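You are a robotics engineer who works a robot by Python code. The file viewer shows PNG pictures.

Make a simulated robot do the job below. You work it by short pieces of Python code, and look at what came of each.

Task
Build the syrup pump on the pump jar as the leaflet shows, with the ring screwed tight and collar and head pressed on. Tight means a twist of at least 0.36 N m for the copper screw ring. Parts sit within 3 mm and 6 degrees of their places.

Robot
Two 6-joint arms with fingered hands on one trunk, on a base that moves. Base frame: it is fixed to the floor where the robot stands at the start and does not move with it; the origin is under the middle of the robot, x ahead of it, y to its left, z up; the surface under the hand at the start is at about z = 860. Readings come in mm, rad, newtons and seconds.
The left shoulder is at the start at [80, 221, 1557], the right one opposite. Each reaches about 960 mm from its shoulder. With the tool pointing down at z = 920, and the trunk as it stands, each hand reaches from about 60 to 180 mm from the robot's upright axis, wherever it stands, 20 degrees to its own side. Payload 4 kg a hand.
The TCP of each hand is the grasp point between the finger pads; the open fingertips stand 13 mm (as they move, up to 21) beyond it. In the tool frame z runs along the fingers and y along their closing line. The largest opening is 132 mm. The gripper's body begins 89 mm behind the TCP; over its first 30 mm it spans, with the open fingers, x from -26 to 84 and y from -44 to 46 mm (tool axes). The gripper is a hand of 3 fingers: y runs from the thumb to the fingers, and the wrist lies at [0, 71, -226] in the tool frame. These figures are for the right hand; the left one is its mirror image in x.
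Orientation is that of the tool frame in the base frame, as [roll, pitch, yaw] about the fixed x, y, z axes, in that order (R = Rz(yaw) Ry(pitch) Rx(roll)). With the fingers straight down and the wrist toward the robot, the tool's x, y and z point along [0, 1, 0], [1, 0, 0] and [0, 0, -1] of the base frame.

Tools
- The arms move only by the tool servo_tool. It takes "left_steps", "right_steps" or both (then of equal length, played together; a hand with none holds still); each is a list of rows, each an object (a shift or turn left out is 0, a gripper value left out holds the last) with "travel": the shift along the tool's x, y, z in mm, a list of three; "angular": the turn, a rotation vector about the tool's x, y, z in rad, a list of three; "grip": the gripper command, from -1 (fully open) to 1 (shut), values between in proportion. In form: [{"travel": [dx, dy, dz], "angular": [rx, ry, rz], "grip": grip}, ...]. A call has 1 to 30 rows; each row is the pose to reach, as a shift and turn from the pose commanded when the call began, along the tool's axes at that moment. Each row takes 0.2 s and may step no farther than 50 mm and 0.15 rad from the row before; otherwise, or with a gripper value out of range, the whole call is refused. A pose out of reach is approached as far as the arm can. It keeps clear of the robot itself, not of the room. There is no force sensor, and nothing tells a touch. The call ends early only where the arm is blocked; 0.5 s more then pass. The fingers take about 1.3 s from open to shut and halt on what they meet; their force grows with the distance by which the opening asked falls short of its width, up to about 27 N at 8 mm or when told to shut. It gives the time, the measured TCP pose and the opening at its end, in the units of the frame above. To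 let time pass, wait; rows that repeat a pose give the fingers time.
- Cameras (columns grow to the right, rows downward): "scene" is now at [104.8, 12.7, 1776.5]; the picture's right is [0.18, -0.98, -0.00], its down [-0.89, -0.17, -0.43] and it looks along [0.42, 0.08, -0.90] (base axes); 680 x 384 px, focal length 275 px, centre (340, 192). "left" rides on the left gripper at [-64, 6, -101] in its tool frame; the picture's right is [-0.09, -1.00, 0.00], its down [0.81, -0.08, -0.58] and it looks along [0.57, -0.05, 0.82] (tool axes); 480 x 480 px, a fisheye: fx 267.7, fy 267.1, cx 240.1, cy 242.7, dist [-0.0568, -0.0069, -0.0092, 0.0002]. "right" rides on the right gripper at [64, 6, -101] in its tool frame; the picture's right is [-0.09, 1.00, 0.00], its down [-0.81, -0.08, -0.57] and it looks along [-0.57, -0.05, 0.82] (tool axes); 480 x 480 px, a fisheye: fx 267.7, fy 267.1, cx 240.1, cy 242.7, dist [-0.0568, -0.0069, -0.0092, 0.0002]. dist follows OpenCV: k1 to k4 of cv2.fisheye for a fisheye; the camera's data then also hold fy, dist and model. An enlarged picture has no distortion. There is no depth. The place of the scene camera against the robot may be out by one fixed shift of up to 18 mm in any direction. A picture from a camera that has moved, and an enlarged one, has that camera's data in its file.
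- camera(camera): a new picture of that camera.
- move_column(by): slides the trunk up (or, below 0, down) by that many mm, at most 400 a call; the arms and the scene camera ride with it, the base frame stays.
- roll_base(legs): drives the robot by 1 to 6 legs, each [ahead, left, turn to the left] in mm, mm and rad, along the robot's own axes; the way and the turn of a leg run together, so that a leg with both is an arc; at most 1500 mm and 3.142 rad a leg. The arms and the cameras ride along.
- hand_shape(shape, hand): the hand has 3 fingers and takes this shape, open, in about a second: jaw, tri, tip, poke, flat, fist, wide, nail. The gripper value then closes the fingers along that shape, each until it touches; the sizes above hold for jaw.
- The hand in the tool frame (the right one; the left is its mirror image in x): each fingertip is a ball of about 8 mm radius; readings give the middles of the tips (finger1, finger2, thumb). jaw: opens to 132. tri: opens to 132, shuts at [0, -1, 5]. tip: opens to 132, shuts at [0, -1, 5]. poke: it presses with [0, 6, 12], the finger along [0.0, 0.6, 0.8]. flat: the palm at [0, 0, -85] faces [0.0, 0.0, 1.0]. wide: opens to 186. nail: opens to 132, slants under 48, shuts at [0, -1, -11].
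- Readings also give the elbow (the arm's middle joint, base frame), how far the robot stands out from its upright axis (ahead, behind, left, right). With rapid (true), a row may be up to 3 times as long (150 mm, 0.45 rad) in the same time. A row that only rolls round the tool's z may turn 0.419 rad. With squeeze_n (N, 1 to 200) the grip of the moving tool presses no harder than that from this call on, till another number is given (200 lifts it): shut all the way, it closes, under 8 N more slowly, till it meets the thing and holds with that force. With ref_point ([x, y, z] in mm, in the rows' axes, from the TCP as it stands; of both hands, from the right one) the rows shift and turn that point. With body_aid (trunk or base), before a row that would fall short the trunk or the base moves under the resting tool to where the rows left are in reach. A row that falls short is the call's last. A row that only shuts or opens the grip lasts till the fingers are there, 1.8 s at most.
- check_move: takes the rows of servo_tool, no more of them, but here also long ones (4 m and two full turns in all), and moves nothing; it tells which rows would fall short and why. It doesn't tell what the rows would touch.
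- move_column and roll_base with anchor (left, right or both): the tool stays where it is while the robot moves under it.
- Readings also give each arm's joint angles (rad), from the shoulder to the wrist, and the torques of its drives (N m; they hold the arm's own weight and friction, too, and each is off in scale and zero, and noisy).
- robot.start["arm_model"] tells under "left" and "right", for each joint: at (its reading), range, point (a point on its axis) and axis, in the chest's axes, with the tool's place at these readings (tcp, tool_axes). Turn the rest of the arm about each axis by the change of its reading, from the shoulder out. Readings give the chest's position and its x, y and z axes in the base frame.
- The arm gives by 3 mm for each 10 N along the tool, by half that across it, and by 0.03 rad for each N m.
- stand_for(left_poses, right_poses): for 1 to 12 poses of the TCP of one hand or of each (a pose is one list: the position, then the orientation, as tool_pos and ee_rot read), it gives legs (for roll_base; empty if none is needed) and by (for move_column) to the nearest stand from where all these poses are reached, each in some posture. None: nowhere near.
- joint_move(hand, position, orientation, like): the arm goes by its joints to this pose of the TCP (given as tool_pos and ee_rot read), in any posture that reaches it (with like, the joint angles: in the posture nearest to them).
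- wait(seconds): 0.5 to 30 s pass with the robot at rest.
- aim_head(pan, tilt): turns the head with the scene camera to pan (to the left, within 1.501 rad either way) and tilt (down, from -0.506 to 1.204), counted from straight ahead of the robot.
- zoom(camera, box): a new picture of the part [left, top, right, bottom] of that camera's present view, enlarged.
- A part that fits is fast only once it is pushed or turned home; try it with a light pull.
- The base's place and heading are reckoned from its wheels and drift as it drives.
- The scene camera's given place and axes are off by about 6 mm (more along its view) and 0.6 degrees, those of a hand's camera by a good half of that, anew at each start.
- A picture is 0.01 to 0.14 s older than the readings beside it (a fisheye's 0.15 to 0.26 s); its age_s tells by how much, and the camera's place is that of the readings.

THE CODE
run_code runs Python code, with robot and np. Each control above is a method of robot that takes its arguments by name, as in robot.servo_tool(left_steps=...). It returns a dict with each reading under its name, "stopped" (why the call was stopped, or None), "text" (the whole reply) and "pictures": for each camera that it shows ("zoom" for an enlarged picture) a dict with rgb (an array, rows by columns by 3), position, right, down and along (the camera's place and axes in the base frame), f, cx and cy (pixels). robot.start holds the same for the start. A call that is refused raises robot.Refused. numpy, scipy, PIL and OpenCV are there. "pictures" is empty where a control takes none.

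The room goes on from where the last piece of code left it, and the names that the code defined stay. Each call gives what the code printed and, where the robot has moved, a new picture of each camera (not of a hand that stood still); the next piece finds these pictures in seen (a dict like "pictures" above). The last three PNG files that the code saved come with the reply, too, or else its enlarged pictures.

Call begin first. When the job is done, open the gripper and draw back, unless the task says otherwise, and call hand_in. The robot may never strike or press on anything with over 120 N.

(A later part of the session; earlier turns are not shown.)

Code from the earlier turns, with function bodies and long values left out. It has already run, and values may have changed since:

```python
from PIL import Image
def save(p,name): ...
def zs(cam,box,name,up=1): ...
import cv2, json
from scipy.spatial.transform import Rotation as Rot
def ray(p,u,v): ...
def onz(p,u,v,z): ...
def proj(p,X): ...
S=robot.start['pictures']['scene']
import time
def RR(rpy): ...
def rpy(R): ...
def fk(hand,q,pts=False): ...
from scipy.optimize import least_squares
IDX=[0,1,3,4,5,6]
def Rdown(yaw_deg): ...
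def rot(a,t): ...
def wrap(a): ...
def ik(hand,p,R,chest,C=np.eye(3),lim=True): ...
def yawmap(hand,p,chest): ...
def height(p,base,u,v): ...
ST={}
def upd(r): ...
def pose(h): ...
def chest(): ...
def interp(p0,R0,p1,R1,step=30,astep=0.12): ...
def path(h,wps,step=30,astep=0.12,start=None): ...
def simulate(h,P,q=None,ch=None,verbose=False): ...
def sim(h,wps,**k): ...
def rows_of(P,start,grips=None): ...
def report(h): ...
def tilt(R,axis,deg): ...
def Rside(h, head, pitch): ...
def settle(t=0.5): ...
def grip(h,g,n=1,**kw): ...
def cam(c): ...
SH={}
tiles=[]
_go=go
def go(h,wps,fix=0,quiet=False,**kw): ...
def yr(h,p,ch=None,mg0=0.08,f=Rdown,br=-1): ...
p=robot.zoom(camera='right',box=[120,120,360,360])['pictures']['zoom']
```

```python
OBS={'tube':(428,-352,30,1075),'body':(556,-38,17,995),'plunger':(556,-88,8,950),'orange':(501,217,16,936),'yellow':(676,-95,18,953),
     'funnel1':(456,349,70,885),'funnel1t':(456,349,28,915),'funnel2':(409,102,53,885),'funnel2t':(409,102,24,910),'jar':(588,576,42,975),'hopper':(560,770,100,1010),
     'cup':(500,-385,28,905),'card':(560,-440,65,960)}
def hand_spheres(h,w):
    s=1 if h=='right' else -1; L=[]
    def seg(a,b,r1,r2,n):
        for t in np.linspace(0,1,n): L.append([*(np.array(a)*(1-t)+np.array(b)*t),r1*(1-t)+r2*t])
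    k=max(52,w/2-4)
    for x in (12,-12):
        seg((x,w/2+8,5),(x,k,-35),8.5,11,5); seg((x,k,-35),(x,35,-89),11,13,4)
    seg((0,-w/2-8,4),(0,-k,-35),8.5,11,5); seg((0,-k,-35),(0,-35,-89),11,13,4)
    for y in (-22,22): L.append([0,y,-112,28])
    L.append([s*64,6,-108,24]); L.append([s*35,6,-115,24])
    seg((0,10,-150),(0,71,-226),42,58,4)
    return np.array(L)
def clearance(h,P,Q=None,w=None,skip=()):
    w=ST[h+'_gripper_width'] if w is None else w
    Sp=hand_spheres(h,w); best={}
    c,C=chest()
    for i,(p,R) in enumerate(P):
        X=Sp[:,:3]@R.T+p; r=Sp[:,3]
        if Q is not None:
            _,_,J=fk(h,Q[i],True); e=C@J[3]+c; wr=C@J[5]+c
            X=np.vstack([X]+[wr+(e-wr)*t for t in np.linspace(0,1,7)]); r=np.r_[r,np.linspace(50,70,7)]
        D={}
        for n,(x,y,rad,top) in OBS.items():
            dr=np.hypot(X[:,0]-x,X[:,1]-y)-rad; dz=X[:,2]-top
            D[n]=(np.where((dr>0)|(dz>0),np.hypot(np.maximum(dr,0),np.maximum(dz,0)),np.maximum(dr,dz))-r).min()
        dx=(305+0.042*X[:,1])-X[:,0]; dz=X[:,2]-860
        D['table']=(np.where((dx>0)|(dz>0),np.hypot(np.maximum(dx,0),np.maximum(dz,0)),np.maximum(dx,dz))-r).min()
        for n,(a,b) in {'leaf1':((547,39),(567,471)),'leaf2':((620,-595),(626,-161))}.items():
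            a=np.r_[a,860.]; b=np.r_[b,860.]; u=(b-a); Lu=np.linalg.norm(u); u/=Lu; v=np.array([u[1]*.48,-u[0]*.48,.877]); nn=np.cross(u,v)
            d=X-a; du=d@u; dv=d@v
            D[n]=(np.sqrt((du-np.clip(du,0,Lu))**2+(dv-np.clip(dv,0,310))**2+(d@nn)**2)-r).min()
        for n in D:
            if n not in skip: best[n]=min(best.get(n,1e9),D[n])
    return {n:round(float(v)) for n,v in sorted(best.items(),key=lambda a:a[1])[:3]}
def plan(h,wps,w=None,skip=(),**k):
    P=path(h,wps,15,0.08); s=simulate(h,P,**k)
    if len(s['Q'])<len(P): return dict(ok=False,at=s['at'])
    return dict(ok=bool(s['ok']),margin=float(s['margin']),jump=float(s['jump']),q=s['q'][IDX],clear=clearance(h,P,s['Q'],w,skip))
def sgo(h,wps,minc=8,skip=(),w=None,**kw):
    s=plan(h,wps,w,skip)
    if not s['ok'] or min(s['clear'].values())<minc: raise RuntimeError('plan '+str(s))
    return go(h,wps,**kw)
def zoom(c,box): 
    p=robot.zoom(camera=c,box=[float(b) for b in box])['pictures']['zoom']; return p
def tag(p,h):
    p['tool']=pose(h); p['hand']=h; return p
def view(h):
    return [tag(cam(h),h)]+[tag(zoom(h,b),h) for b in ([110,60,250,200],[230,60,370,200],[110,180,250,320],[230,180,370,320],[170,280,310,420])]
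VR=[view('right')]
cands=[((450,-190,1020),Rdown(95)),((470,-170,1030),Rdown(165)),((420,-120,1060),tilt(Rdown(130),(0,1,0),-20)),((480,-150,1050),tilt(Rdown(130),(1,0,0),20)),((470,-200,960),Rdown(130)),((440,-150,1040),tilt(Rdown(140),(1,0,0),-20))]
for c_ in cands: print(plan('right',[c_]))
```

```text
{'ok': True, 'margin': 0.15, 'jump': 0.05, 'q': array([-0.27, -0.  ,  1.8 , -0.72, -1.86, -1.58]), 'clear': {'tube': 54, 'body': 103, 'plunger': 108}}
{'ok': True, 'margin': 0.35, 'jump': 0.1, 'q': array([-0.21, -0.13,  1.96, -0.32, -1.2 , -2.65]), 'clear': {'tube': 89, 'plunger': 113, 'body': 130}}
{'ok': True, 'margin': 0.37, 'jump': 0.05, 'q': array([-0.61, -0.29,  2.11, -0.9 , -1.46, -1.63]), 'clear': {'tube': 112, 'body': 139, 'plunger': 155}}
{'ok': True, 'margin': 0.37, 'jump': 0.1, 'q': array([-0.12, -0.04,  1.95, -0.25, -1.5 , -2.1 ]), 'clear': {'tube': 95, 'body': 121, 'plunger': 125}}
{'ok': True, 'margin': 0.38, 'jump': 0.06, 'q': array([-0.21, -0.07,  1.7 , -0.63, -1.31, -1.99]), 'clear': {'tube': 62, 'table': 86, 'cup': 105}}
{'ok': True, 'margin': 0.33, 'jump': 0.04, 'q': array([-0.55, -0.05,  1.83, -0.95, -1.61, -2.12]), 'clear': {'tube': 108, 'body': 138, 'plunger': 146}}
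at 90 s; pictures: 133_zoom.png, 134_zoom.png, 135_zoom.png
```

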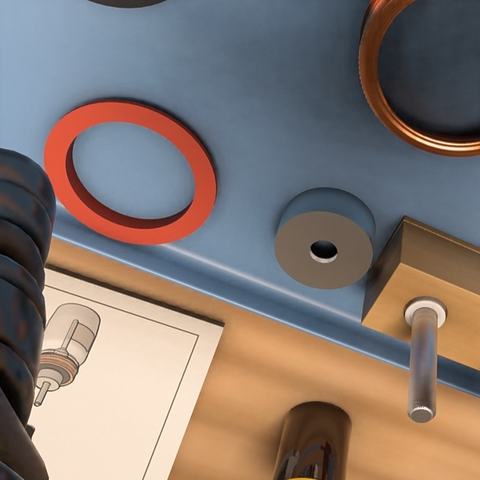

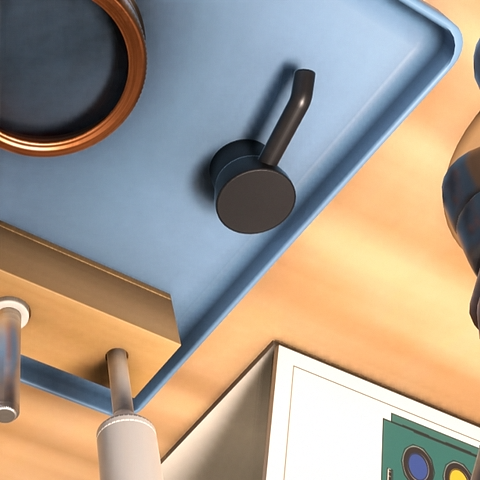

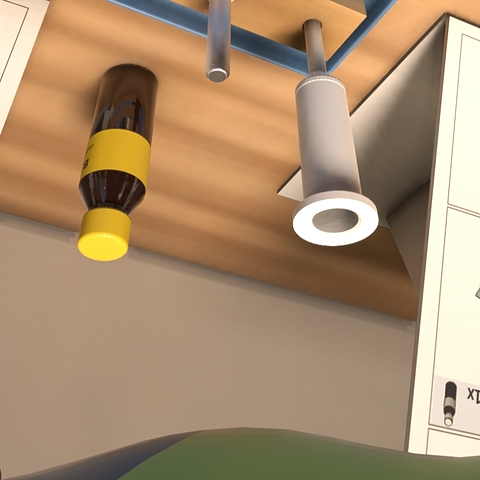

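```python
PARTS={'gasket':((557,-211,868),45),'lid':((459,-241,870),45),'ring':((461,-114,875),50),'head':((465,-27,880),45),'collar':((548,-129,875),35),'brass':((386,-252,872),25),'body':((556,-38,960),60),'plunger':((553,-88,920),50)}
def zat(c,X,half,base=None):
    base=cam(c) if base is None else base
    X=np.array(X,float); uv=proj(base,X)[0]; d=np.linalg.norm(X-base['position']); hp=max(base['f']*half/d,12)
    H,W=base['rgb'].shape[:2]; hx=hp*W/H
    b=[uv[0]-hx,uv[1]-hp,uv[0]+hx,uv[1]+hp]
    if uv[0]<0 or uv[1]<0 or uv[0]>W or uv[1]>H: return None
    b=[max(b[0],0),max(b[1],0),min(b[2],W),min(b[3],H)]
    p=zoom(c,b)
    if c!='scene': tag(p,c)
    return p
def partviews(h='right'):
    b=tag(cam(h),h); out={'full':b}
    for n,(X,half) in PARTS.items():
        try: p=zat(h,X,half,b)
        except robot.Refused as e: p=None
        if p is not None: out[n]=p
    return out
PV=[partviews()]
for c_ in cands:
    sgo('right',[c_]); VR.append(view('right')); PV.append(partviews())
def sheet(ps,name,cols=4,size=400):
    ims=[np.array(Image.fromarray(p['rgb'] if isinstance(p,dict) else p).resize((size,size),Image.LANCZOS)) for p in ps]
    while len(ims)%cols: ims.append(np.zeros_like(ims[0]))
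    Image.fromarray(np.vstack([np.hstack(ims[i:i+cols]) for i in range(0,len(ims),cols)])).save(name)
sheet([v['full'] for v in PV],'a.png')
sheet([PV[5][n] for n in PARTS if n in PV[5]],'b.png')
sheet([PV[3][n] for n in PARTS if n in PV[3]],'c.png')
```

```text
right: pos [ 451.  -191.  1021.4] rpy [ 179.97    0.11 -175.04] w 131.7 q [-0.27 -0.01  1.82 -0.72 -1.87 -1.58] err [ 1.  -1.   1.4] [ 0.04 -0.11 -0.04]
right: pos [ 470.6 -170.6 1029.7] rpy [-179.56   -0.11 -105.31] w 131.7 q [-0.21 -0.14  1.97 -0.33 -1.21 -2.64] err [ 0.6 -0.6 -0.3] [-0.22 -0.39 -0.31]
right: pos [ 418.7 -121.1 1060.9] rpy [-166.85   15.07 -138.2 ] w 131.7 q [-0.61 -0.3   2.12 -0.89 -1.47 -1.63] err [-1.3 -1.1  0.9] [-0.07  0.1   0.04]
right: pos [ 481.  -146.8 1047.7] rpy [ 164.15   12.72 -141.81] w 131.7 q [-0.13 -0.04  1.95 -0.25 -1.5  -2.1 ] err [ 1.   3.2 -2.3] [ 0.22  0.15 -0.  ]
right: pos [ 472.1 -201.6  961.9] rpy [ 179.97   -0.06 -139.63] w 131.7 q [-0.2  -0.09  1.72 -0.62 -1.31 -2.01] err [ 2.1 -1.6  1.9] [-0.01  0.07  0.37]
right: pos [ 438.3 -151.3 1039.6] rpy [-166.67  -15.18 -132.07] w 131.7 q [-0.56 -0.06  1.84 -0.95 -1.62 -2.11] err [-1.7 -1.3 -0.4] [-0.1  -0.12 -0.26]
at 104 s; pictures: scene, right, a.png, b.png, c.png
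```

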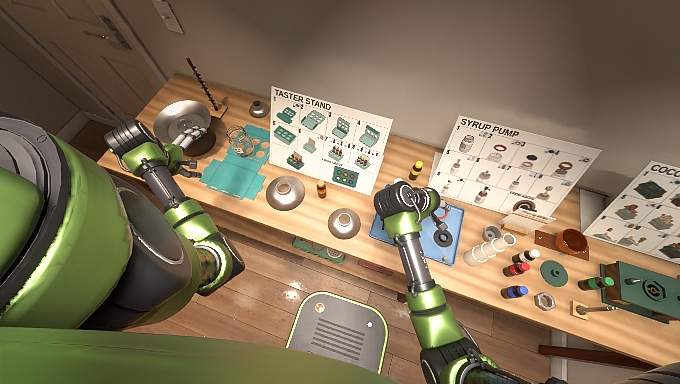

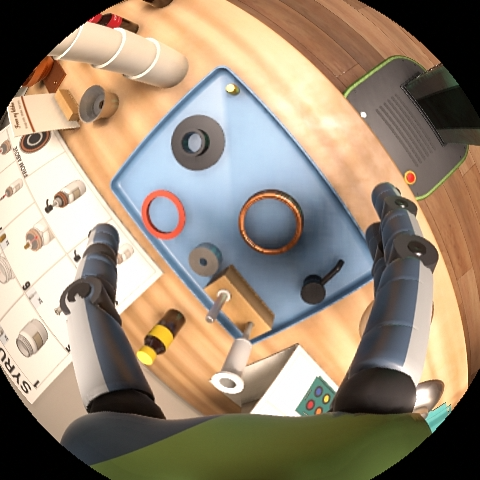

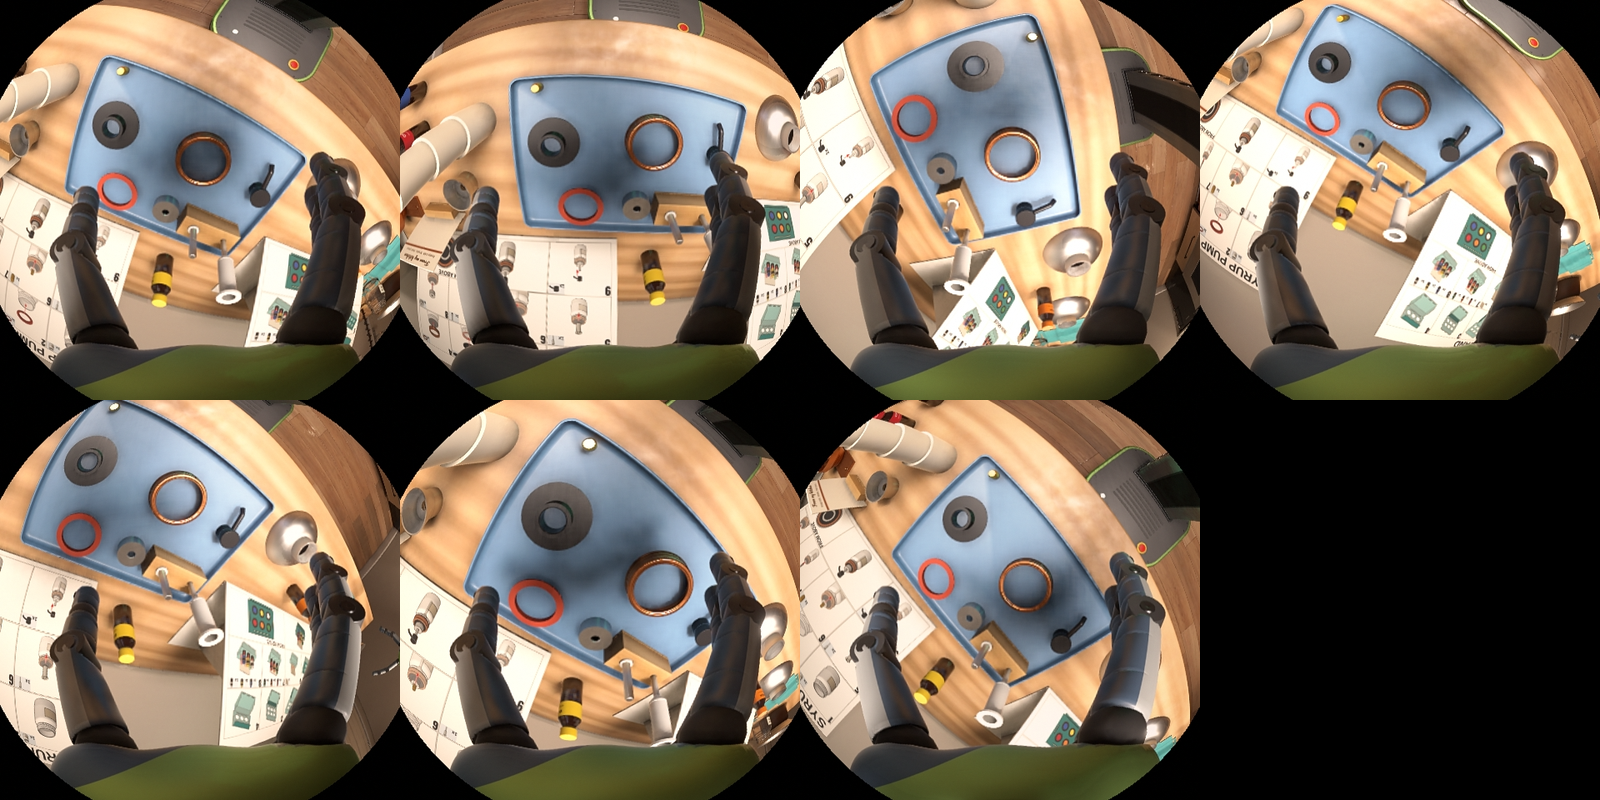

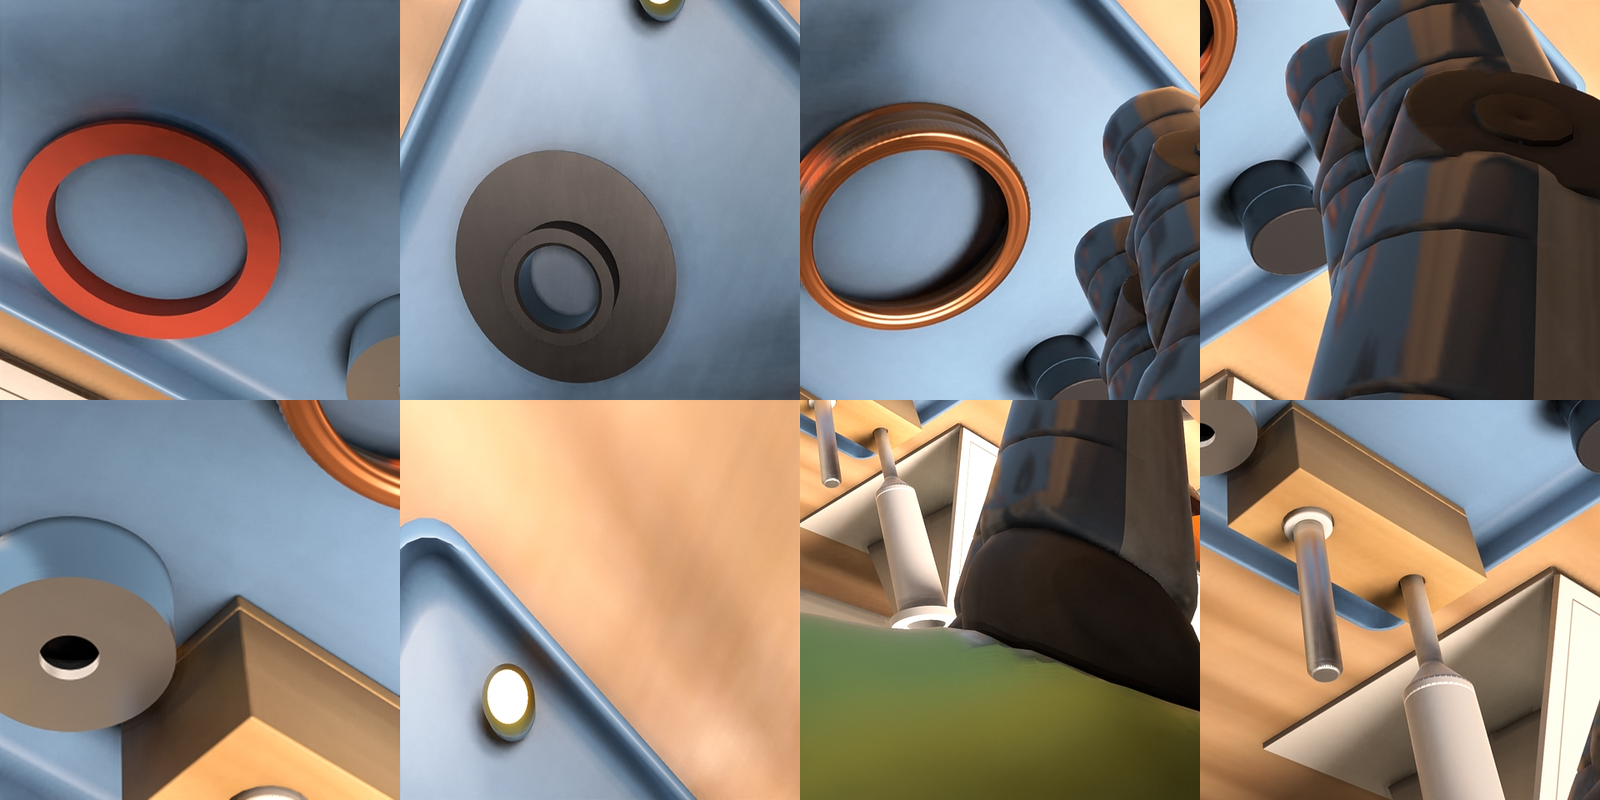

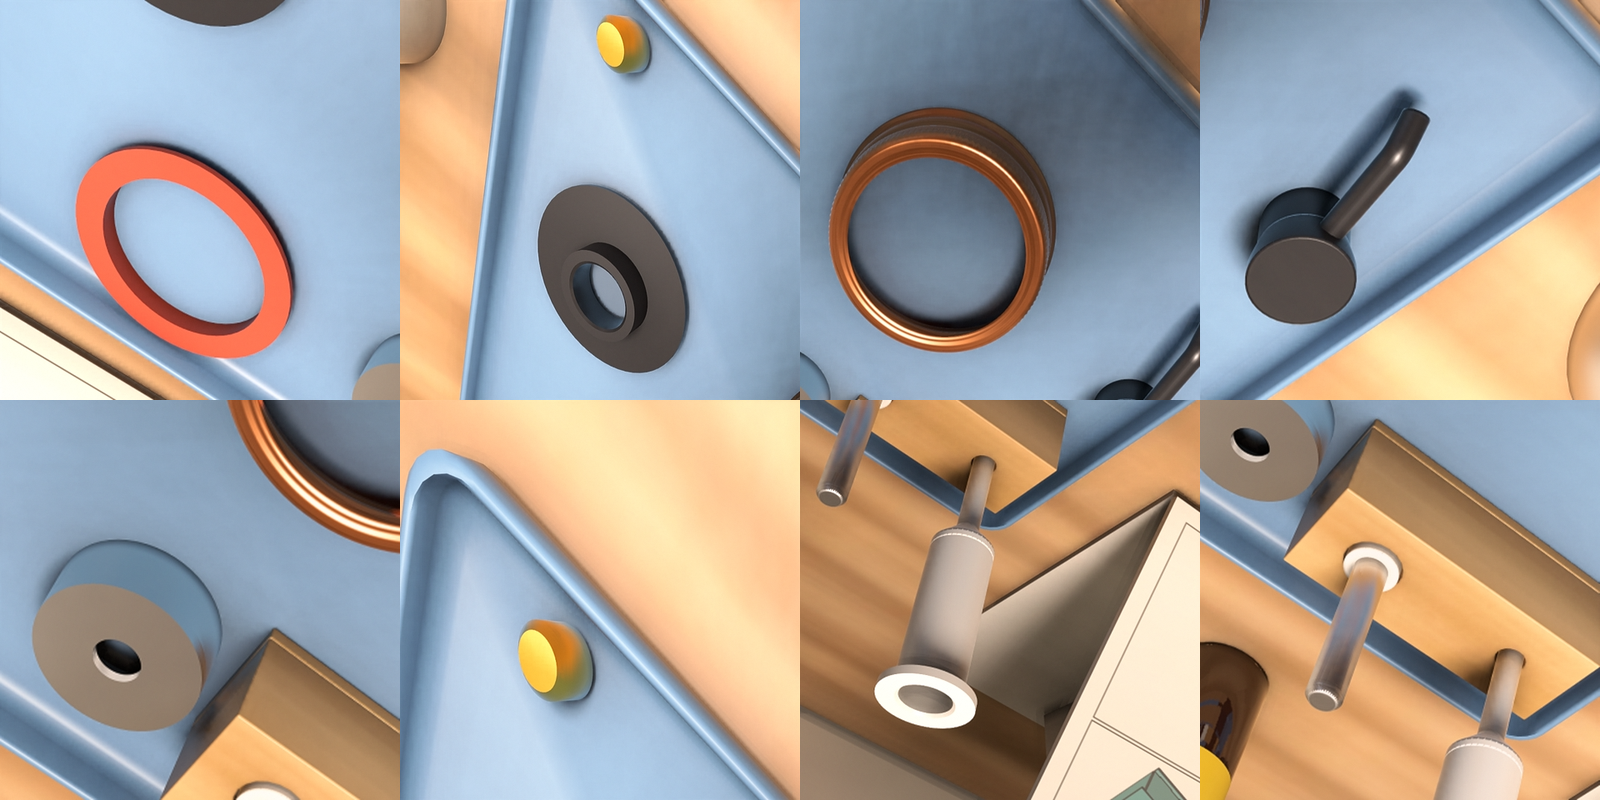

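```python
import itertools
def camR(p):
    M=np.stack([p['right'],p['down'],p['along']],1); U,_,Vt=np.linalg.svd(M); return U@Vt
sift=cv2.SIFT_create(nfeatures=1500,contrastThreshold=0.02)
def feats(tiles,h):
    D=[];Rr=[]; full=tiles[0]
    for p in tiles:
        g=cv2.cvtColor(p['rgb'],cv2.COLOR_RGB2GRAY); up=2 if 'dist' in p else 1
        if up>1: g=cv2.resize(g,None,fx=2,fy=2,interpolation=cv2.INTER_CUBIC)
        k,d=sift.detectAndCompute(g,None)
        if d is None: continue
        uv=(np.array([a.pt for a in k])-0.25+0.5)/up-0.5
        r=np.array([ray(p,u,v) for u,v in uv])@camR(p)
        D.append(d); Rr.append(np.c_[r,np.full(len(r),p['f'])])
    return np.vstack(D),np.vstack(Rr)
def matches(views,h,tol=0.03):
    F=[feats(v,h) for v in views]; M=[]; bf=cv2.BFMatcher()
    for i,j in itertools.combinations(range(len(views)),2):
        Ri,Rj=camR(views[i][0]),camR(views[j][0]); oi,oj=views[i][0]['position'],views[j][0]['position']
        for m in bf.knnMatch(F[i][0],F[j][0],k=3):
            a=m[0]; 
            sec=[b for b in m[1:] if np.linalg.norm(F[j][1][b.trainIdx,:3]-F[j][1][a.trainIdx,:3])>0.01]
            if sec and a.distance>0.75*sec[0].distance: continue
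            u=F[i][1][a.queryIdx]; v=F[j][1][a.trainIdx]
            if np.linalg.norm(u[:3]-v[:3])<0.02: continue
            du,dv=Ri@u[:3],Rj@v[:3]; t=np.linalg.lstsq(np.stack([du,-dv],1),oj-oi,rcond=None)[0]
            if t.min()<100 or t.max()>900: continue
            if np.linalg.norm(oi+t[0]*du-oj-t[1]*dv)/t.mean()>tol: continue
            M.append([i,j,*u,*v])
    return np.array(M)
def calib(views,M,sp=0.4,sa=0.0015):
    n=len(views); R0=np.array([camR(v[0]) for v in views]); O0=np.array([v[0]['position'] for v in views]); TP=np.array([v[0]['tool'][0] for v in views])
    I=M[:,0].astype(int); J=M[:,1].astype(int); sig=0.7*np.hypot(1/M[:,5],1/M[:,9])
    def poses(x):
        d=x[6:].reshape(n,6); dR=Rot.from_rotvec(d[:,3:]/1000).as_matrix()
        R=dR@R0@Rot.from_rotvec(x[3:6]/1000).as_matrix(); O=TP+np.einsum('nij,nj->ni',dR,O0+R0@x[:3]-TP)+d[:,:3]
        return R,O,d
    def res(x):
        R,O,d=poses(x); u=np.einsum('nij,nj->ni',R[I],M[:,2:5]); v=np.einsum('nij,nj->ni',R[J],M[:,6:9]); b=O[J]-O[I]
        e=np.einsum('ni,ni->n',np.cross(u,v),b)/np.sqrt((np.cross(u,b)**2).sum(1)/2+(np.cross(v,b)**2).sum(1)/2)/sig
        return e,d
    def f(x,sc):
        e,d=res(x); e=np.sign(e)*sc*np.sqrt(np.log1p((e/sc)**2))
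        return np.r_[e*0.5,(d[:,:3]/sp).ravel(),(d[:,3:]/1000/sa).ravel(),x[:3]/3,x[3:6]/6]
    x=np.zeros(6+6*n)
    for sc in (10,3,1.5): s=least_squares(f,x,args=(sc,)); x=s.x
    e,d=res(x); cov=np.linalg.inv(s.jac.T@s.jac)
    print('n',len(M),'median',np.median(np.abs(e)),'mount',x[:6],'+-',np.sqrt(np.diag(cov))[:6]); print(d)
    return x,poses(x)
t0=time.time()
views=[VR[i]+[p for n,p in PV[i].items() if n!='full'] for i in range(7)]
MR=matches(views,'right'); print(len(MR),time.time()-t0)
xR,PR=calib(views,MR)
```

```text
5048 32.77632808685303
n 5048 median 0.7512524656063113 mount [-0.41 -0.2  -4.03  5.89 -2.1  -6.25] +- [0.52 0.6  0.78 1.66 1.84 2.14]
[[ 0.39  0.19 -0.1   0.57 -0.42  0.17]
 [ 0.13  0.3   0.7   0.98 -0.59  0.47]
 [-0.19  0.05  0.45  0.19  0.01 -0.23]
 [ 0.09  0.29  0.59  0.01  0.25 -0.14]
 [-0.21 -0.63 -0.83 -0.83  0.54  0.62]
 [-0.45  0.23 -0.69 -0.88 -0.27  0.24]
 [ 0.25 -0.43 -0.12 -0.55 -0.6  -0.5 ]]
at 104 s; pictures: none, as the robot has not moved
```

```python
from scipy.ndimage import map_coordinates, gaussian_filter
MOUNT={'right':xR[:6].copy(),'left':np.zeros(6)}
def setpose(p,R,O):
    q=dict(p); q['right'],q['down'],q['along']=R[:,0],R[:,1],R[:,2]; q['position']=O; q['corr']=True; return q
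def corr(p):
    if p.get('corr') or 'hand' not in p: return p
    x=MOUNT[p['hand']]; R=camR(p); return setpose(p,R@Rot.from_rotvec(x[3:]/1000).as_matrix(),p['position']+R@x[:3])
PVc=[{n:setpose(p,PR[0][i],PR[1][i]) for n,p in PV[i].items()} for i in range(7)]
def circ(c,r,n=(0,0,1),th=None):
    th=np.linspace(0,2*np.pi,90,endpoint=False) if th is None else th
    n=np.array(n,float); n/=np.linalg.norm(n); a=np.array([1,0,0.])-n*n[0]; a/=np.linalg.norm(a); b=np.cross(n,a)
    return np.array(c,float)+r*(np.cos(th)[:,None]*a+np.sin(th)[:,None]*b)
def draw(p,curves,up=1,col=(0,255,0),dots=True):
    im=np.ascontiguousarray(p['rgb'] if up==1 else cv2.resize(p['rgb'],None,fx=up,fy=up,interpolation=cv2.INTER_CUBIC)).copy()
    cols=[(0,255,0),(255,0,255),(0,255,255),(255,255,0),(255,0,0),(0,0,255)]
    for k,X in enumerate(curves):
        for u,v in proj(p,X):
            if abs(u)<5000 and abs(v)<5000: cv2.circle(im,(int(round((u*up-0.5)*16)),int(round((v*up-0.5)*16))),14,cols[k%6],-1,cv2.LINE_AA,4)
    return im
def edges(p,X,Xo,rng):
    uv=proj(p,X); nrm=proj(p,Xo)-uv
    tg=np.gradient(uv,axis=0); n2=np.stack([tg[:,1],-tg[:,0]],1); n2/=np.linalg.norm(n2,axis=1)[:,None]+1e-9; n2*=np.sign((n2*nrm).sum(1))[:,None]
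    if '_g' not in p: p['_g']=gaussian_filter(p['rgb'].astype(np.float32),(0.8,0.8,0))
    s=np.arange(-rng,rng+.01,0.5); pts=uv[:,None]+s[None,:,None]*n2[:,None]
    I=np.stack([map_coordinates(p['_g'][...,c],[pts[...,1]-.5,pts[...,0]-.5],order=1,mode='nearest') for c in range(3)],-1)
    G=np.linalg.norm(np.gradient(I,axis=1),axis=-1); Gw=G*np.exp(-0.5*(s/rng*1.2)**2); k=np.clip(Gw.argmax(1),1,len(s)-2); i=np.arange(len(k))
    a,b,c=G[i,k-1],G[i,k],G[i,k+1]; off=s[k]+0.5*np.clip(0.5*(a-c)/np.minimum(a-2*b+c,-1e-6),-1,1)
    e=uv+off[:,None]*n2; H,W=p['rgb'].shape[:2]
    ok=(b>1.2)&(e[:,0]>2)&(e[:,1]>2)&(e[:,0]<W-2)&(e[:,1]<H-2)&(b>=a)&(b>=c)
    return e,n2,ok
def fitcirc(ps,c,r,rngs=(3,1.5,0.8,0.5),free='xyzr',n=(0,0,1),arc=None,quiet=False):
    x=np.r_[c,r,n[0]/n[2],n[1]/n[2]].astype(float); idx=[i for i,k in enumerate('xyzrab') if k in free]
    for rg in rngs:
        obs=[]
        for p in ps:
            if arc is None: th=np.linspace(0,2*np.pi,120,endpoint=False)
            else:
                d=p['position']-x[:3]; th=np.arctan2(d[1],d[0])+np.radians(np.linspace(arc[0],arc[1],70))
            sc=p['f']/max((x[:3]-p['position'])@p['along'],20) if 'dist' not in p else p['f']/np.linalg.norm(x[:3]-p['position'])
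            e,n2,ok=edges(p,circ(x[:3],x[3],(x[4],x[5],1),th),circ(x[:3],x[3]+.1,(x[4],x[5],1),th),max(rg*sc,1.5))
            obs.append((p,th[ok],e[ok],n2[ok],sc))
        def f(y):
            z=x.copy(); z[idx]=y
            return np.concatenate([((proj(p,circ(z[:3],z[3],(z[4],z[5],1),th))-e)*n2).sum(1)/sc for p,th,e,n2,sc in obs if len(th)])
        s=least_squares(f,x[idx],loss='cauchy',f_scale=max(rg/5,0.12)); x[idx]=s.x
    if not quiet: print('circle',x[:4],'tilt',np.degrees(x[4:]),'med',np.median(np.abs(s.fun)).round(2),len(s.fun))
    return x
def tri(obs):
    A=np.zeros((3,3)); b=np.zeros(3)
    for p,u,v in obs:
        d=ray(p,u,v); M=np.eye(3)-np.outer(d,d); A+=M; b+=M@p['position']
    X=np.linalg.solve(A,b); return X
k=480/400
init={'gasket':tri([(PVc[5]['gasket'],146*k,228*k),(PVc[3]['gasket'],185*k,252*k)]),
 'lidtop':tri([(PVc[5]['lid'],158*k,286*k),(PVc[3]['lid'],197*k,296*k)]),
 'lid':tri([(PVc[5]['lid'],166*k,266*k),(PVc[3]['lid'],213*k,278*k)]),
 'ring':tri([(PVc[5]['ring'],107*k,231*k),(PVc[3]['ring'],138*k,247*k)]),
 'collar':tri([(PVc[5]['collar'],69*k,257*k),(PVc[3]['collar'],117*k,260*k)]),
 'brass':tri([(PVc[5]['brass'],108*k,297*k),(PVc[3]['brass'],138*k,260*k)]),
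 'plunger':tri([(PVc[5]['plunger'],126*k,273*k),(PVc[3]['plunger'],123*k,301*k)]),
 'head':tri([(PVc[5]['head'],86*k,243*k),(PVc[3]['head'],100*k,280*k)]),
 'body':tri([(PVc[3]['body'],125*k,299*k),(PVc[0]['full'],274,357)])}
for n,v in init.items(): print(n,v)
```

```text
gasket [ 574.09 -223.37  866.23]
lidtop [ 474.15 -251.92  885.02]
lid [ 473.27 -253.81  866.  ]
ring [ 473.87 -127.03  875.61]
collar [ 568.76 -142.83  879.7 ]
brass [ 401.92 -264.86  883.14]
plunger [568.44 -97.59 947.23]
head [490.07 -31.53 881.62]
body [574.78 -45.75 993.02]
at 104 s; pictures: none, as the robot has not moved
```

```python
def vs(n): return [v[n] for v in PVc if n in v]
C={}
def F(name,key,c,r,**k):
    print(name,end=': '); C[name]=fitcirc(vs(key),c,r,**k); return C[name]
F('gasket_o','gasket',init['gasket'],32.5,arc=(100,260)); F('gasket_o','gasket',C['gasket_o'][:3],C['gasket_o'][3],rngs=(.8,.5))
F('gasket_i','gasket',C['gasket_o'][:3],24.3,rngs=(1.5,.8,.5))
F('lid_o','lid',init['lid'],32.5)
F('lid_top','lid',init['lidtop'],15.5,rngs=(1.5,.8,.5)); F('lid_bore','lid',C['lid_top'][:3],12,rngs=(1,.5))
F('ring_i','ring',init['ring'],29)
F('collar_o','collar',init['collar'],18.5); F('collar_i','collar',C['collar_o'][:3],5.3,rngs=(1,.5))
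F('brass_t','brass',init['brass'],5,rngs=(1,.5))
F('head_t','head',init['head'],13.5,rngs=(2,1,.5))
F('body_t','body',init['body'],15,rngs=(2,1,.5)); F('body_i','body',C['body_t'][:3],8,rngs=(1.5,.8,.5))
F('pl_t','plunger',init['plunger'],3.5,rngs=(1,.5))
def show(key,names,i): return draw(PVc[i][key],[circ(C[n][:3],C[n][3]) for n in names])
L=[('gasket',['gasket_o','gasket_i']),('lid',['lid_o','lid_top','lid_bore']),('ring',['ring_i']),('collar',['collar_o','collar_i']),('brass',['brass_t']),('head',['head_t']),('body',['body_t','body_i']),('plunger',['pl_t'])]
sheet([show(a,b,3) for a,b in L],'a.png',size=480); sheet([show(a,b,0) for a,b in L],'b.png',size=480)
```

```text
gasket_o: circle [ 574.25 -221.93  869.97   32.75] tilt [0. 0.] med 0.05 348
gasket_o: circle [ 574.03 -221.91  870.1    32.82] tilt [0. 0.] med 0.04 639
gasket_i: circle [ 574.03 -221.92  870.08   24.72] tilt [0. 0.] med 0.04 663
lid_o: circle [ 475.26 -251.59  869.91   33.66] tilt [0. 0.] med 0.06 601
lid_top: circle [ 475.24 -251.53  884.24   16.12] tilt [0. 0.] med 0.06 676
lid_bore: circle [ 475.55 -251.7   884.32   12.3 ] tilt [0. 0.] med 0.07 480
ring_i: circle [ 474.28 -126.88  879.76   28.97] tilt [0. 0.] med 0.07 600
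collar_o: circle [ 568.57 -142.84  880.13   19.68] tilt [0. 0.] med 0.04 668
collar_i: circle [ 568.58 -142.84  880.13    5.62] tilt [0. 0.] med 0.04 677
brass_t: circle [ 402.07 -264.98  883.28    4.55] tilt [0. 0.] med 0.07 599
head_t: circle [485.86 -34.71 887.96  14.44] tilt [0. 0.] med 0.07 471
body_t: circle [571.22 -47.27 996.18  15.67] tilt [0. 0.] med 0.05 556
body_i: circle [570.89 -47.54 995.54   8.42] tilt [0. 0.] med 0.08 529
pl_t: circle [568.59 -97.67 947.81   3.52] tilt [0. 0.] med 0.05 640
at 104 s; pictures: a.png, b.png
```

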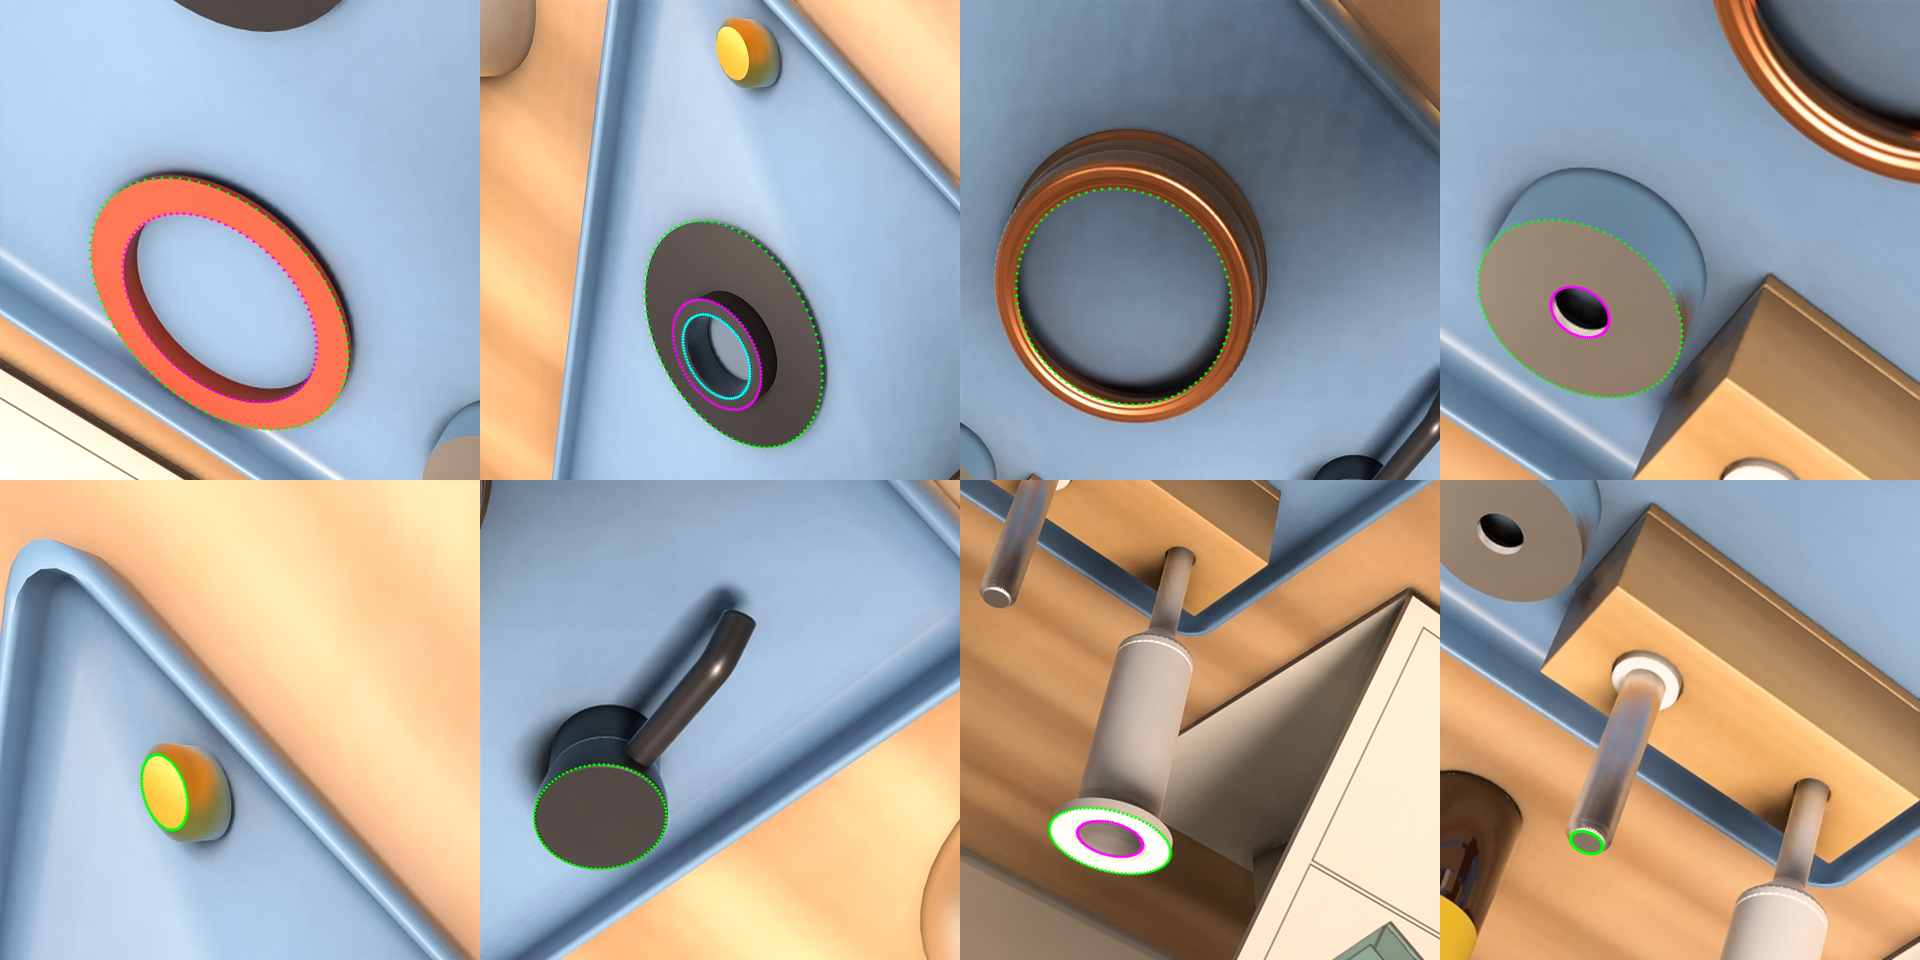

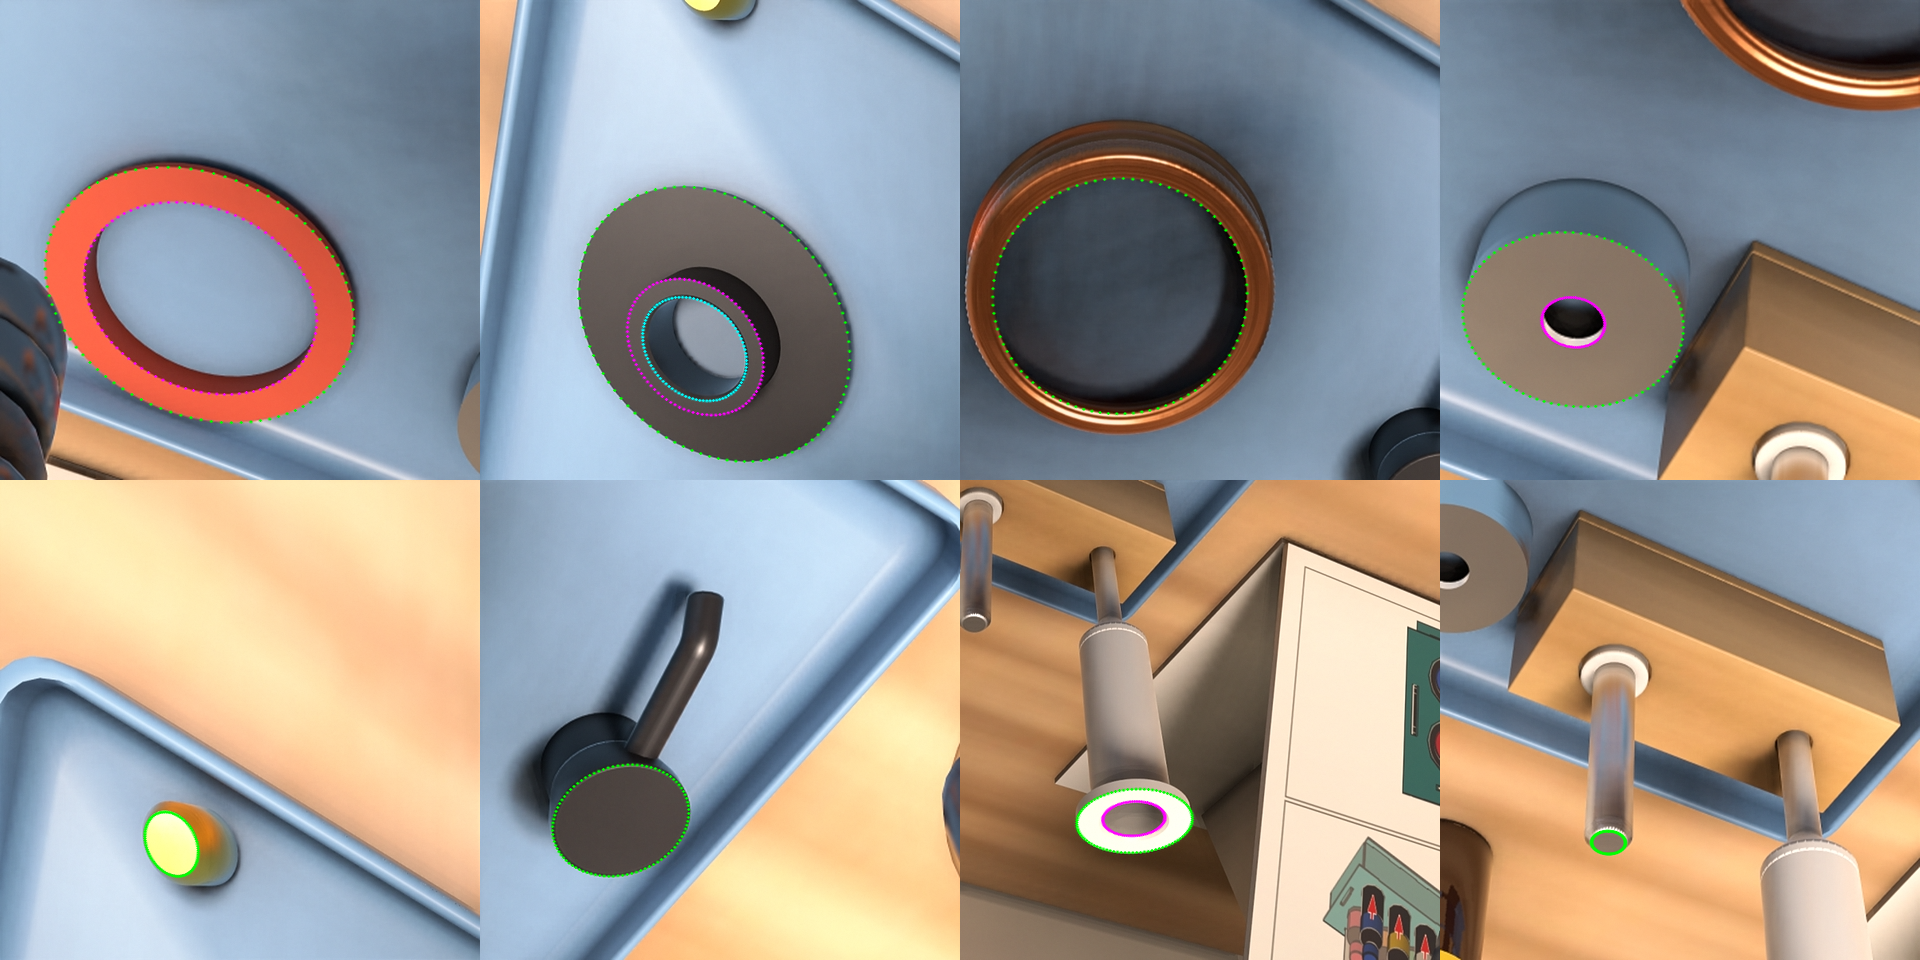

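```python
def G(name,key,ref,z,r,arc,free='z',rngs=(1.5,.8,.5)):
    return F(name,key,np.r_[C[ref][:2],z],r,arc=arc,free=free,rngs=rngs)
G('collar_b','collar','collar_o',862,19.68,(-70,70))
G('gasket_b','gasket','gasket_o',863,24.72,(120,240))
G('gasket_fl','gasket','gasket_o',868,32.8,(-60,60),rngs=(1,.5))
G('lid_b','lid','lid_o',863,11.7,(130,230),free='zr')
G('lid_boss','lid','lid_o',870,16.1,(-60,60))
G('ring_b','ring','ring_i',862,37,(-60,60),free='zr')
G('ring_t','ring','ring_i',879,36,(110,250),free='zr')
G('head_b','head','head_t',862,13.5,(-60,60),free='zr')
G('brass_b','brass','brass_t',864,6.3,(-80,80),free='zr',rngs=(1,.5))
G('pl_sh','plunger','pl_t',892,7.5,(-110,110),free='zr')
G('body_fl','body','body_t',993,15.67,(-70,70),rngs=(1,.5))
G('body_low','body','body_t',940,11.3,(-80,80),free='zr',rngs=(3,1,.5))
L=[('gasket',['gasket_b','gasket_fl']),('lid',['lid_b','lid_boss']),('ring',['ring_b','ring_t']),('collar',['collar_b']),('brass',['brass_b']),('head',['head_b']),('body',['body_fl','body_low']),('plunger',['pl_sh'])]
sheet([show(a,b,3) for a,b in L],'a.png',size=480)
p=PVc[0]['plunger']
print('block top', onz(p,71,211,890),onz(p,140,70,890),onz(p,458,243,890))
p=PVc[0]['full']; 
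# scene shift
So=zoom('scene',[345,160,465,260])
for n,(u,v) in {'gasket_o':(424,198),'collar_o':(402.4,193.5),'head_t':(370.2,209.2),'brass_t':(435,244.9),'body_t':(380.6,174)}.items(): print(n,C[n][:3]-onz(S,u,v,C[n][2]))
```

```text
collar_b: circle [ 568.57 -142.84  862.98   19.68] tilt [0. 0.] med 0.04 398
gasket_b: circle [ 574.03 -221.91  863.12   24.72] tilt [0. 0.] med 0.04 405
gasket_fl: circle [ 574.03 -221.91  868.12   32.8 ] tilt [0. 0.] med 0.04 320
lid_b: circle [ 475.26 -251.59  864.75   12.16] tilt [0. 0.] med 0.08 212
lid_boss: circle [ 475.26 -251.59  870.05   16.1 ] tilt [0. 0.] med 0.05 405
ring_b: circle [ 474.28 -126.88  863.41   36.57] tilt [0. 0.] med 0.06 361
ring_t: circle [ 474.28 -126.88  879.61   34.89] tilt [0. 0.] med 0.06 350
head_b: circle [485.86 -34.71 862.77  12.64] tilt [0. 0.] med 0.04 391
brass_b: circle [ 402.07 -264.98  864.27    5.92] tilt [0. 0.] med 0.07 276
pl_sh: circle [568.59 -97.67 894.38   8.32] tilt [0. 0.] med 0.09 236
body_fl: circle [571.22 -47.27 993.14  15.67] tilt [0. 0.] med 0.06 339
body_low: circle [571.22 -47.27 938.89  11.04] tilt [0. 0.] med 0.05 381
block top [ 589.63 -116.78  890.  ] [ 542.2  -118.46  890.  ] [558.2  -24.19 890.  ]
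gasket_o [ 18.16 -11.04   0.  ]
collar_o [ 14.04 -11.69   0.  ]
head_t [15.7  -9.36  0.  ]
brass_t [ 16.18 -12.52  -0.  ]
body_t [ 18.17 -10.18   0.  ]
at 104 s; pictures: a.png
```

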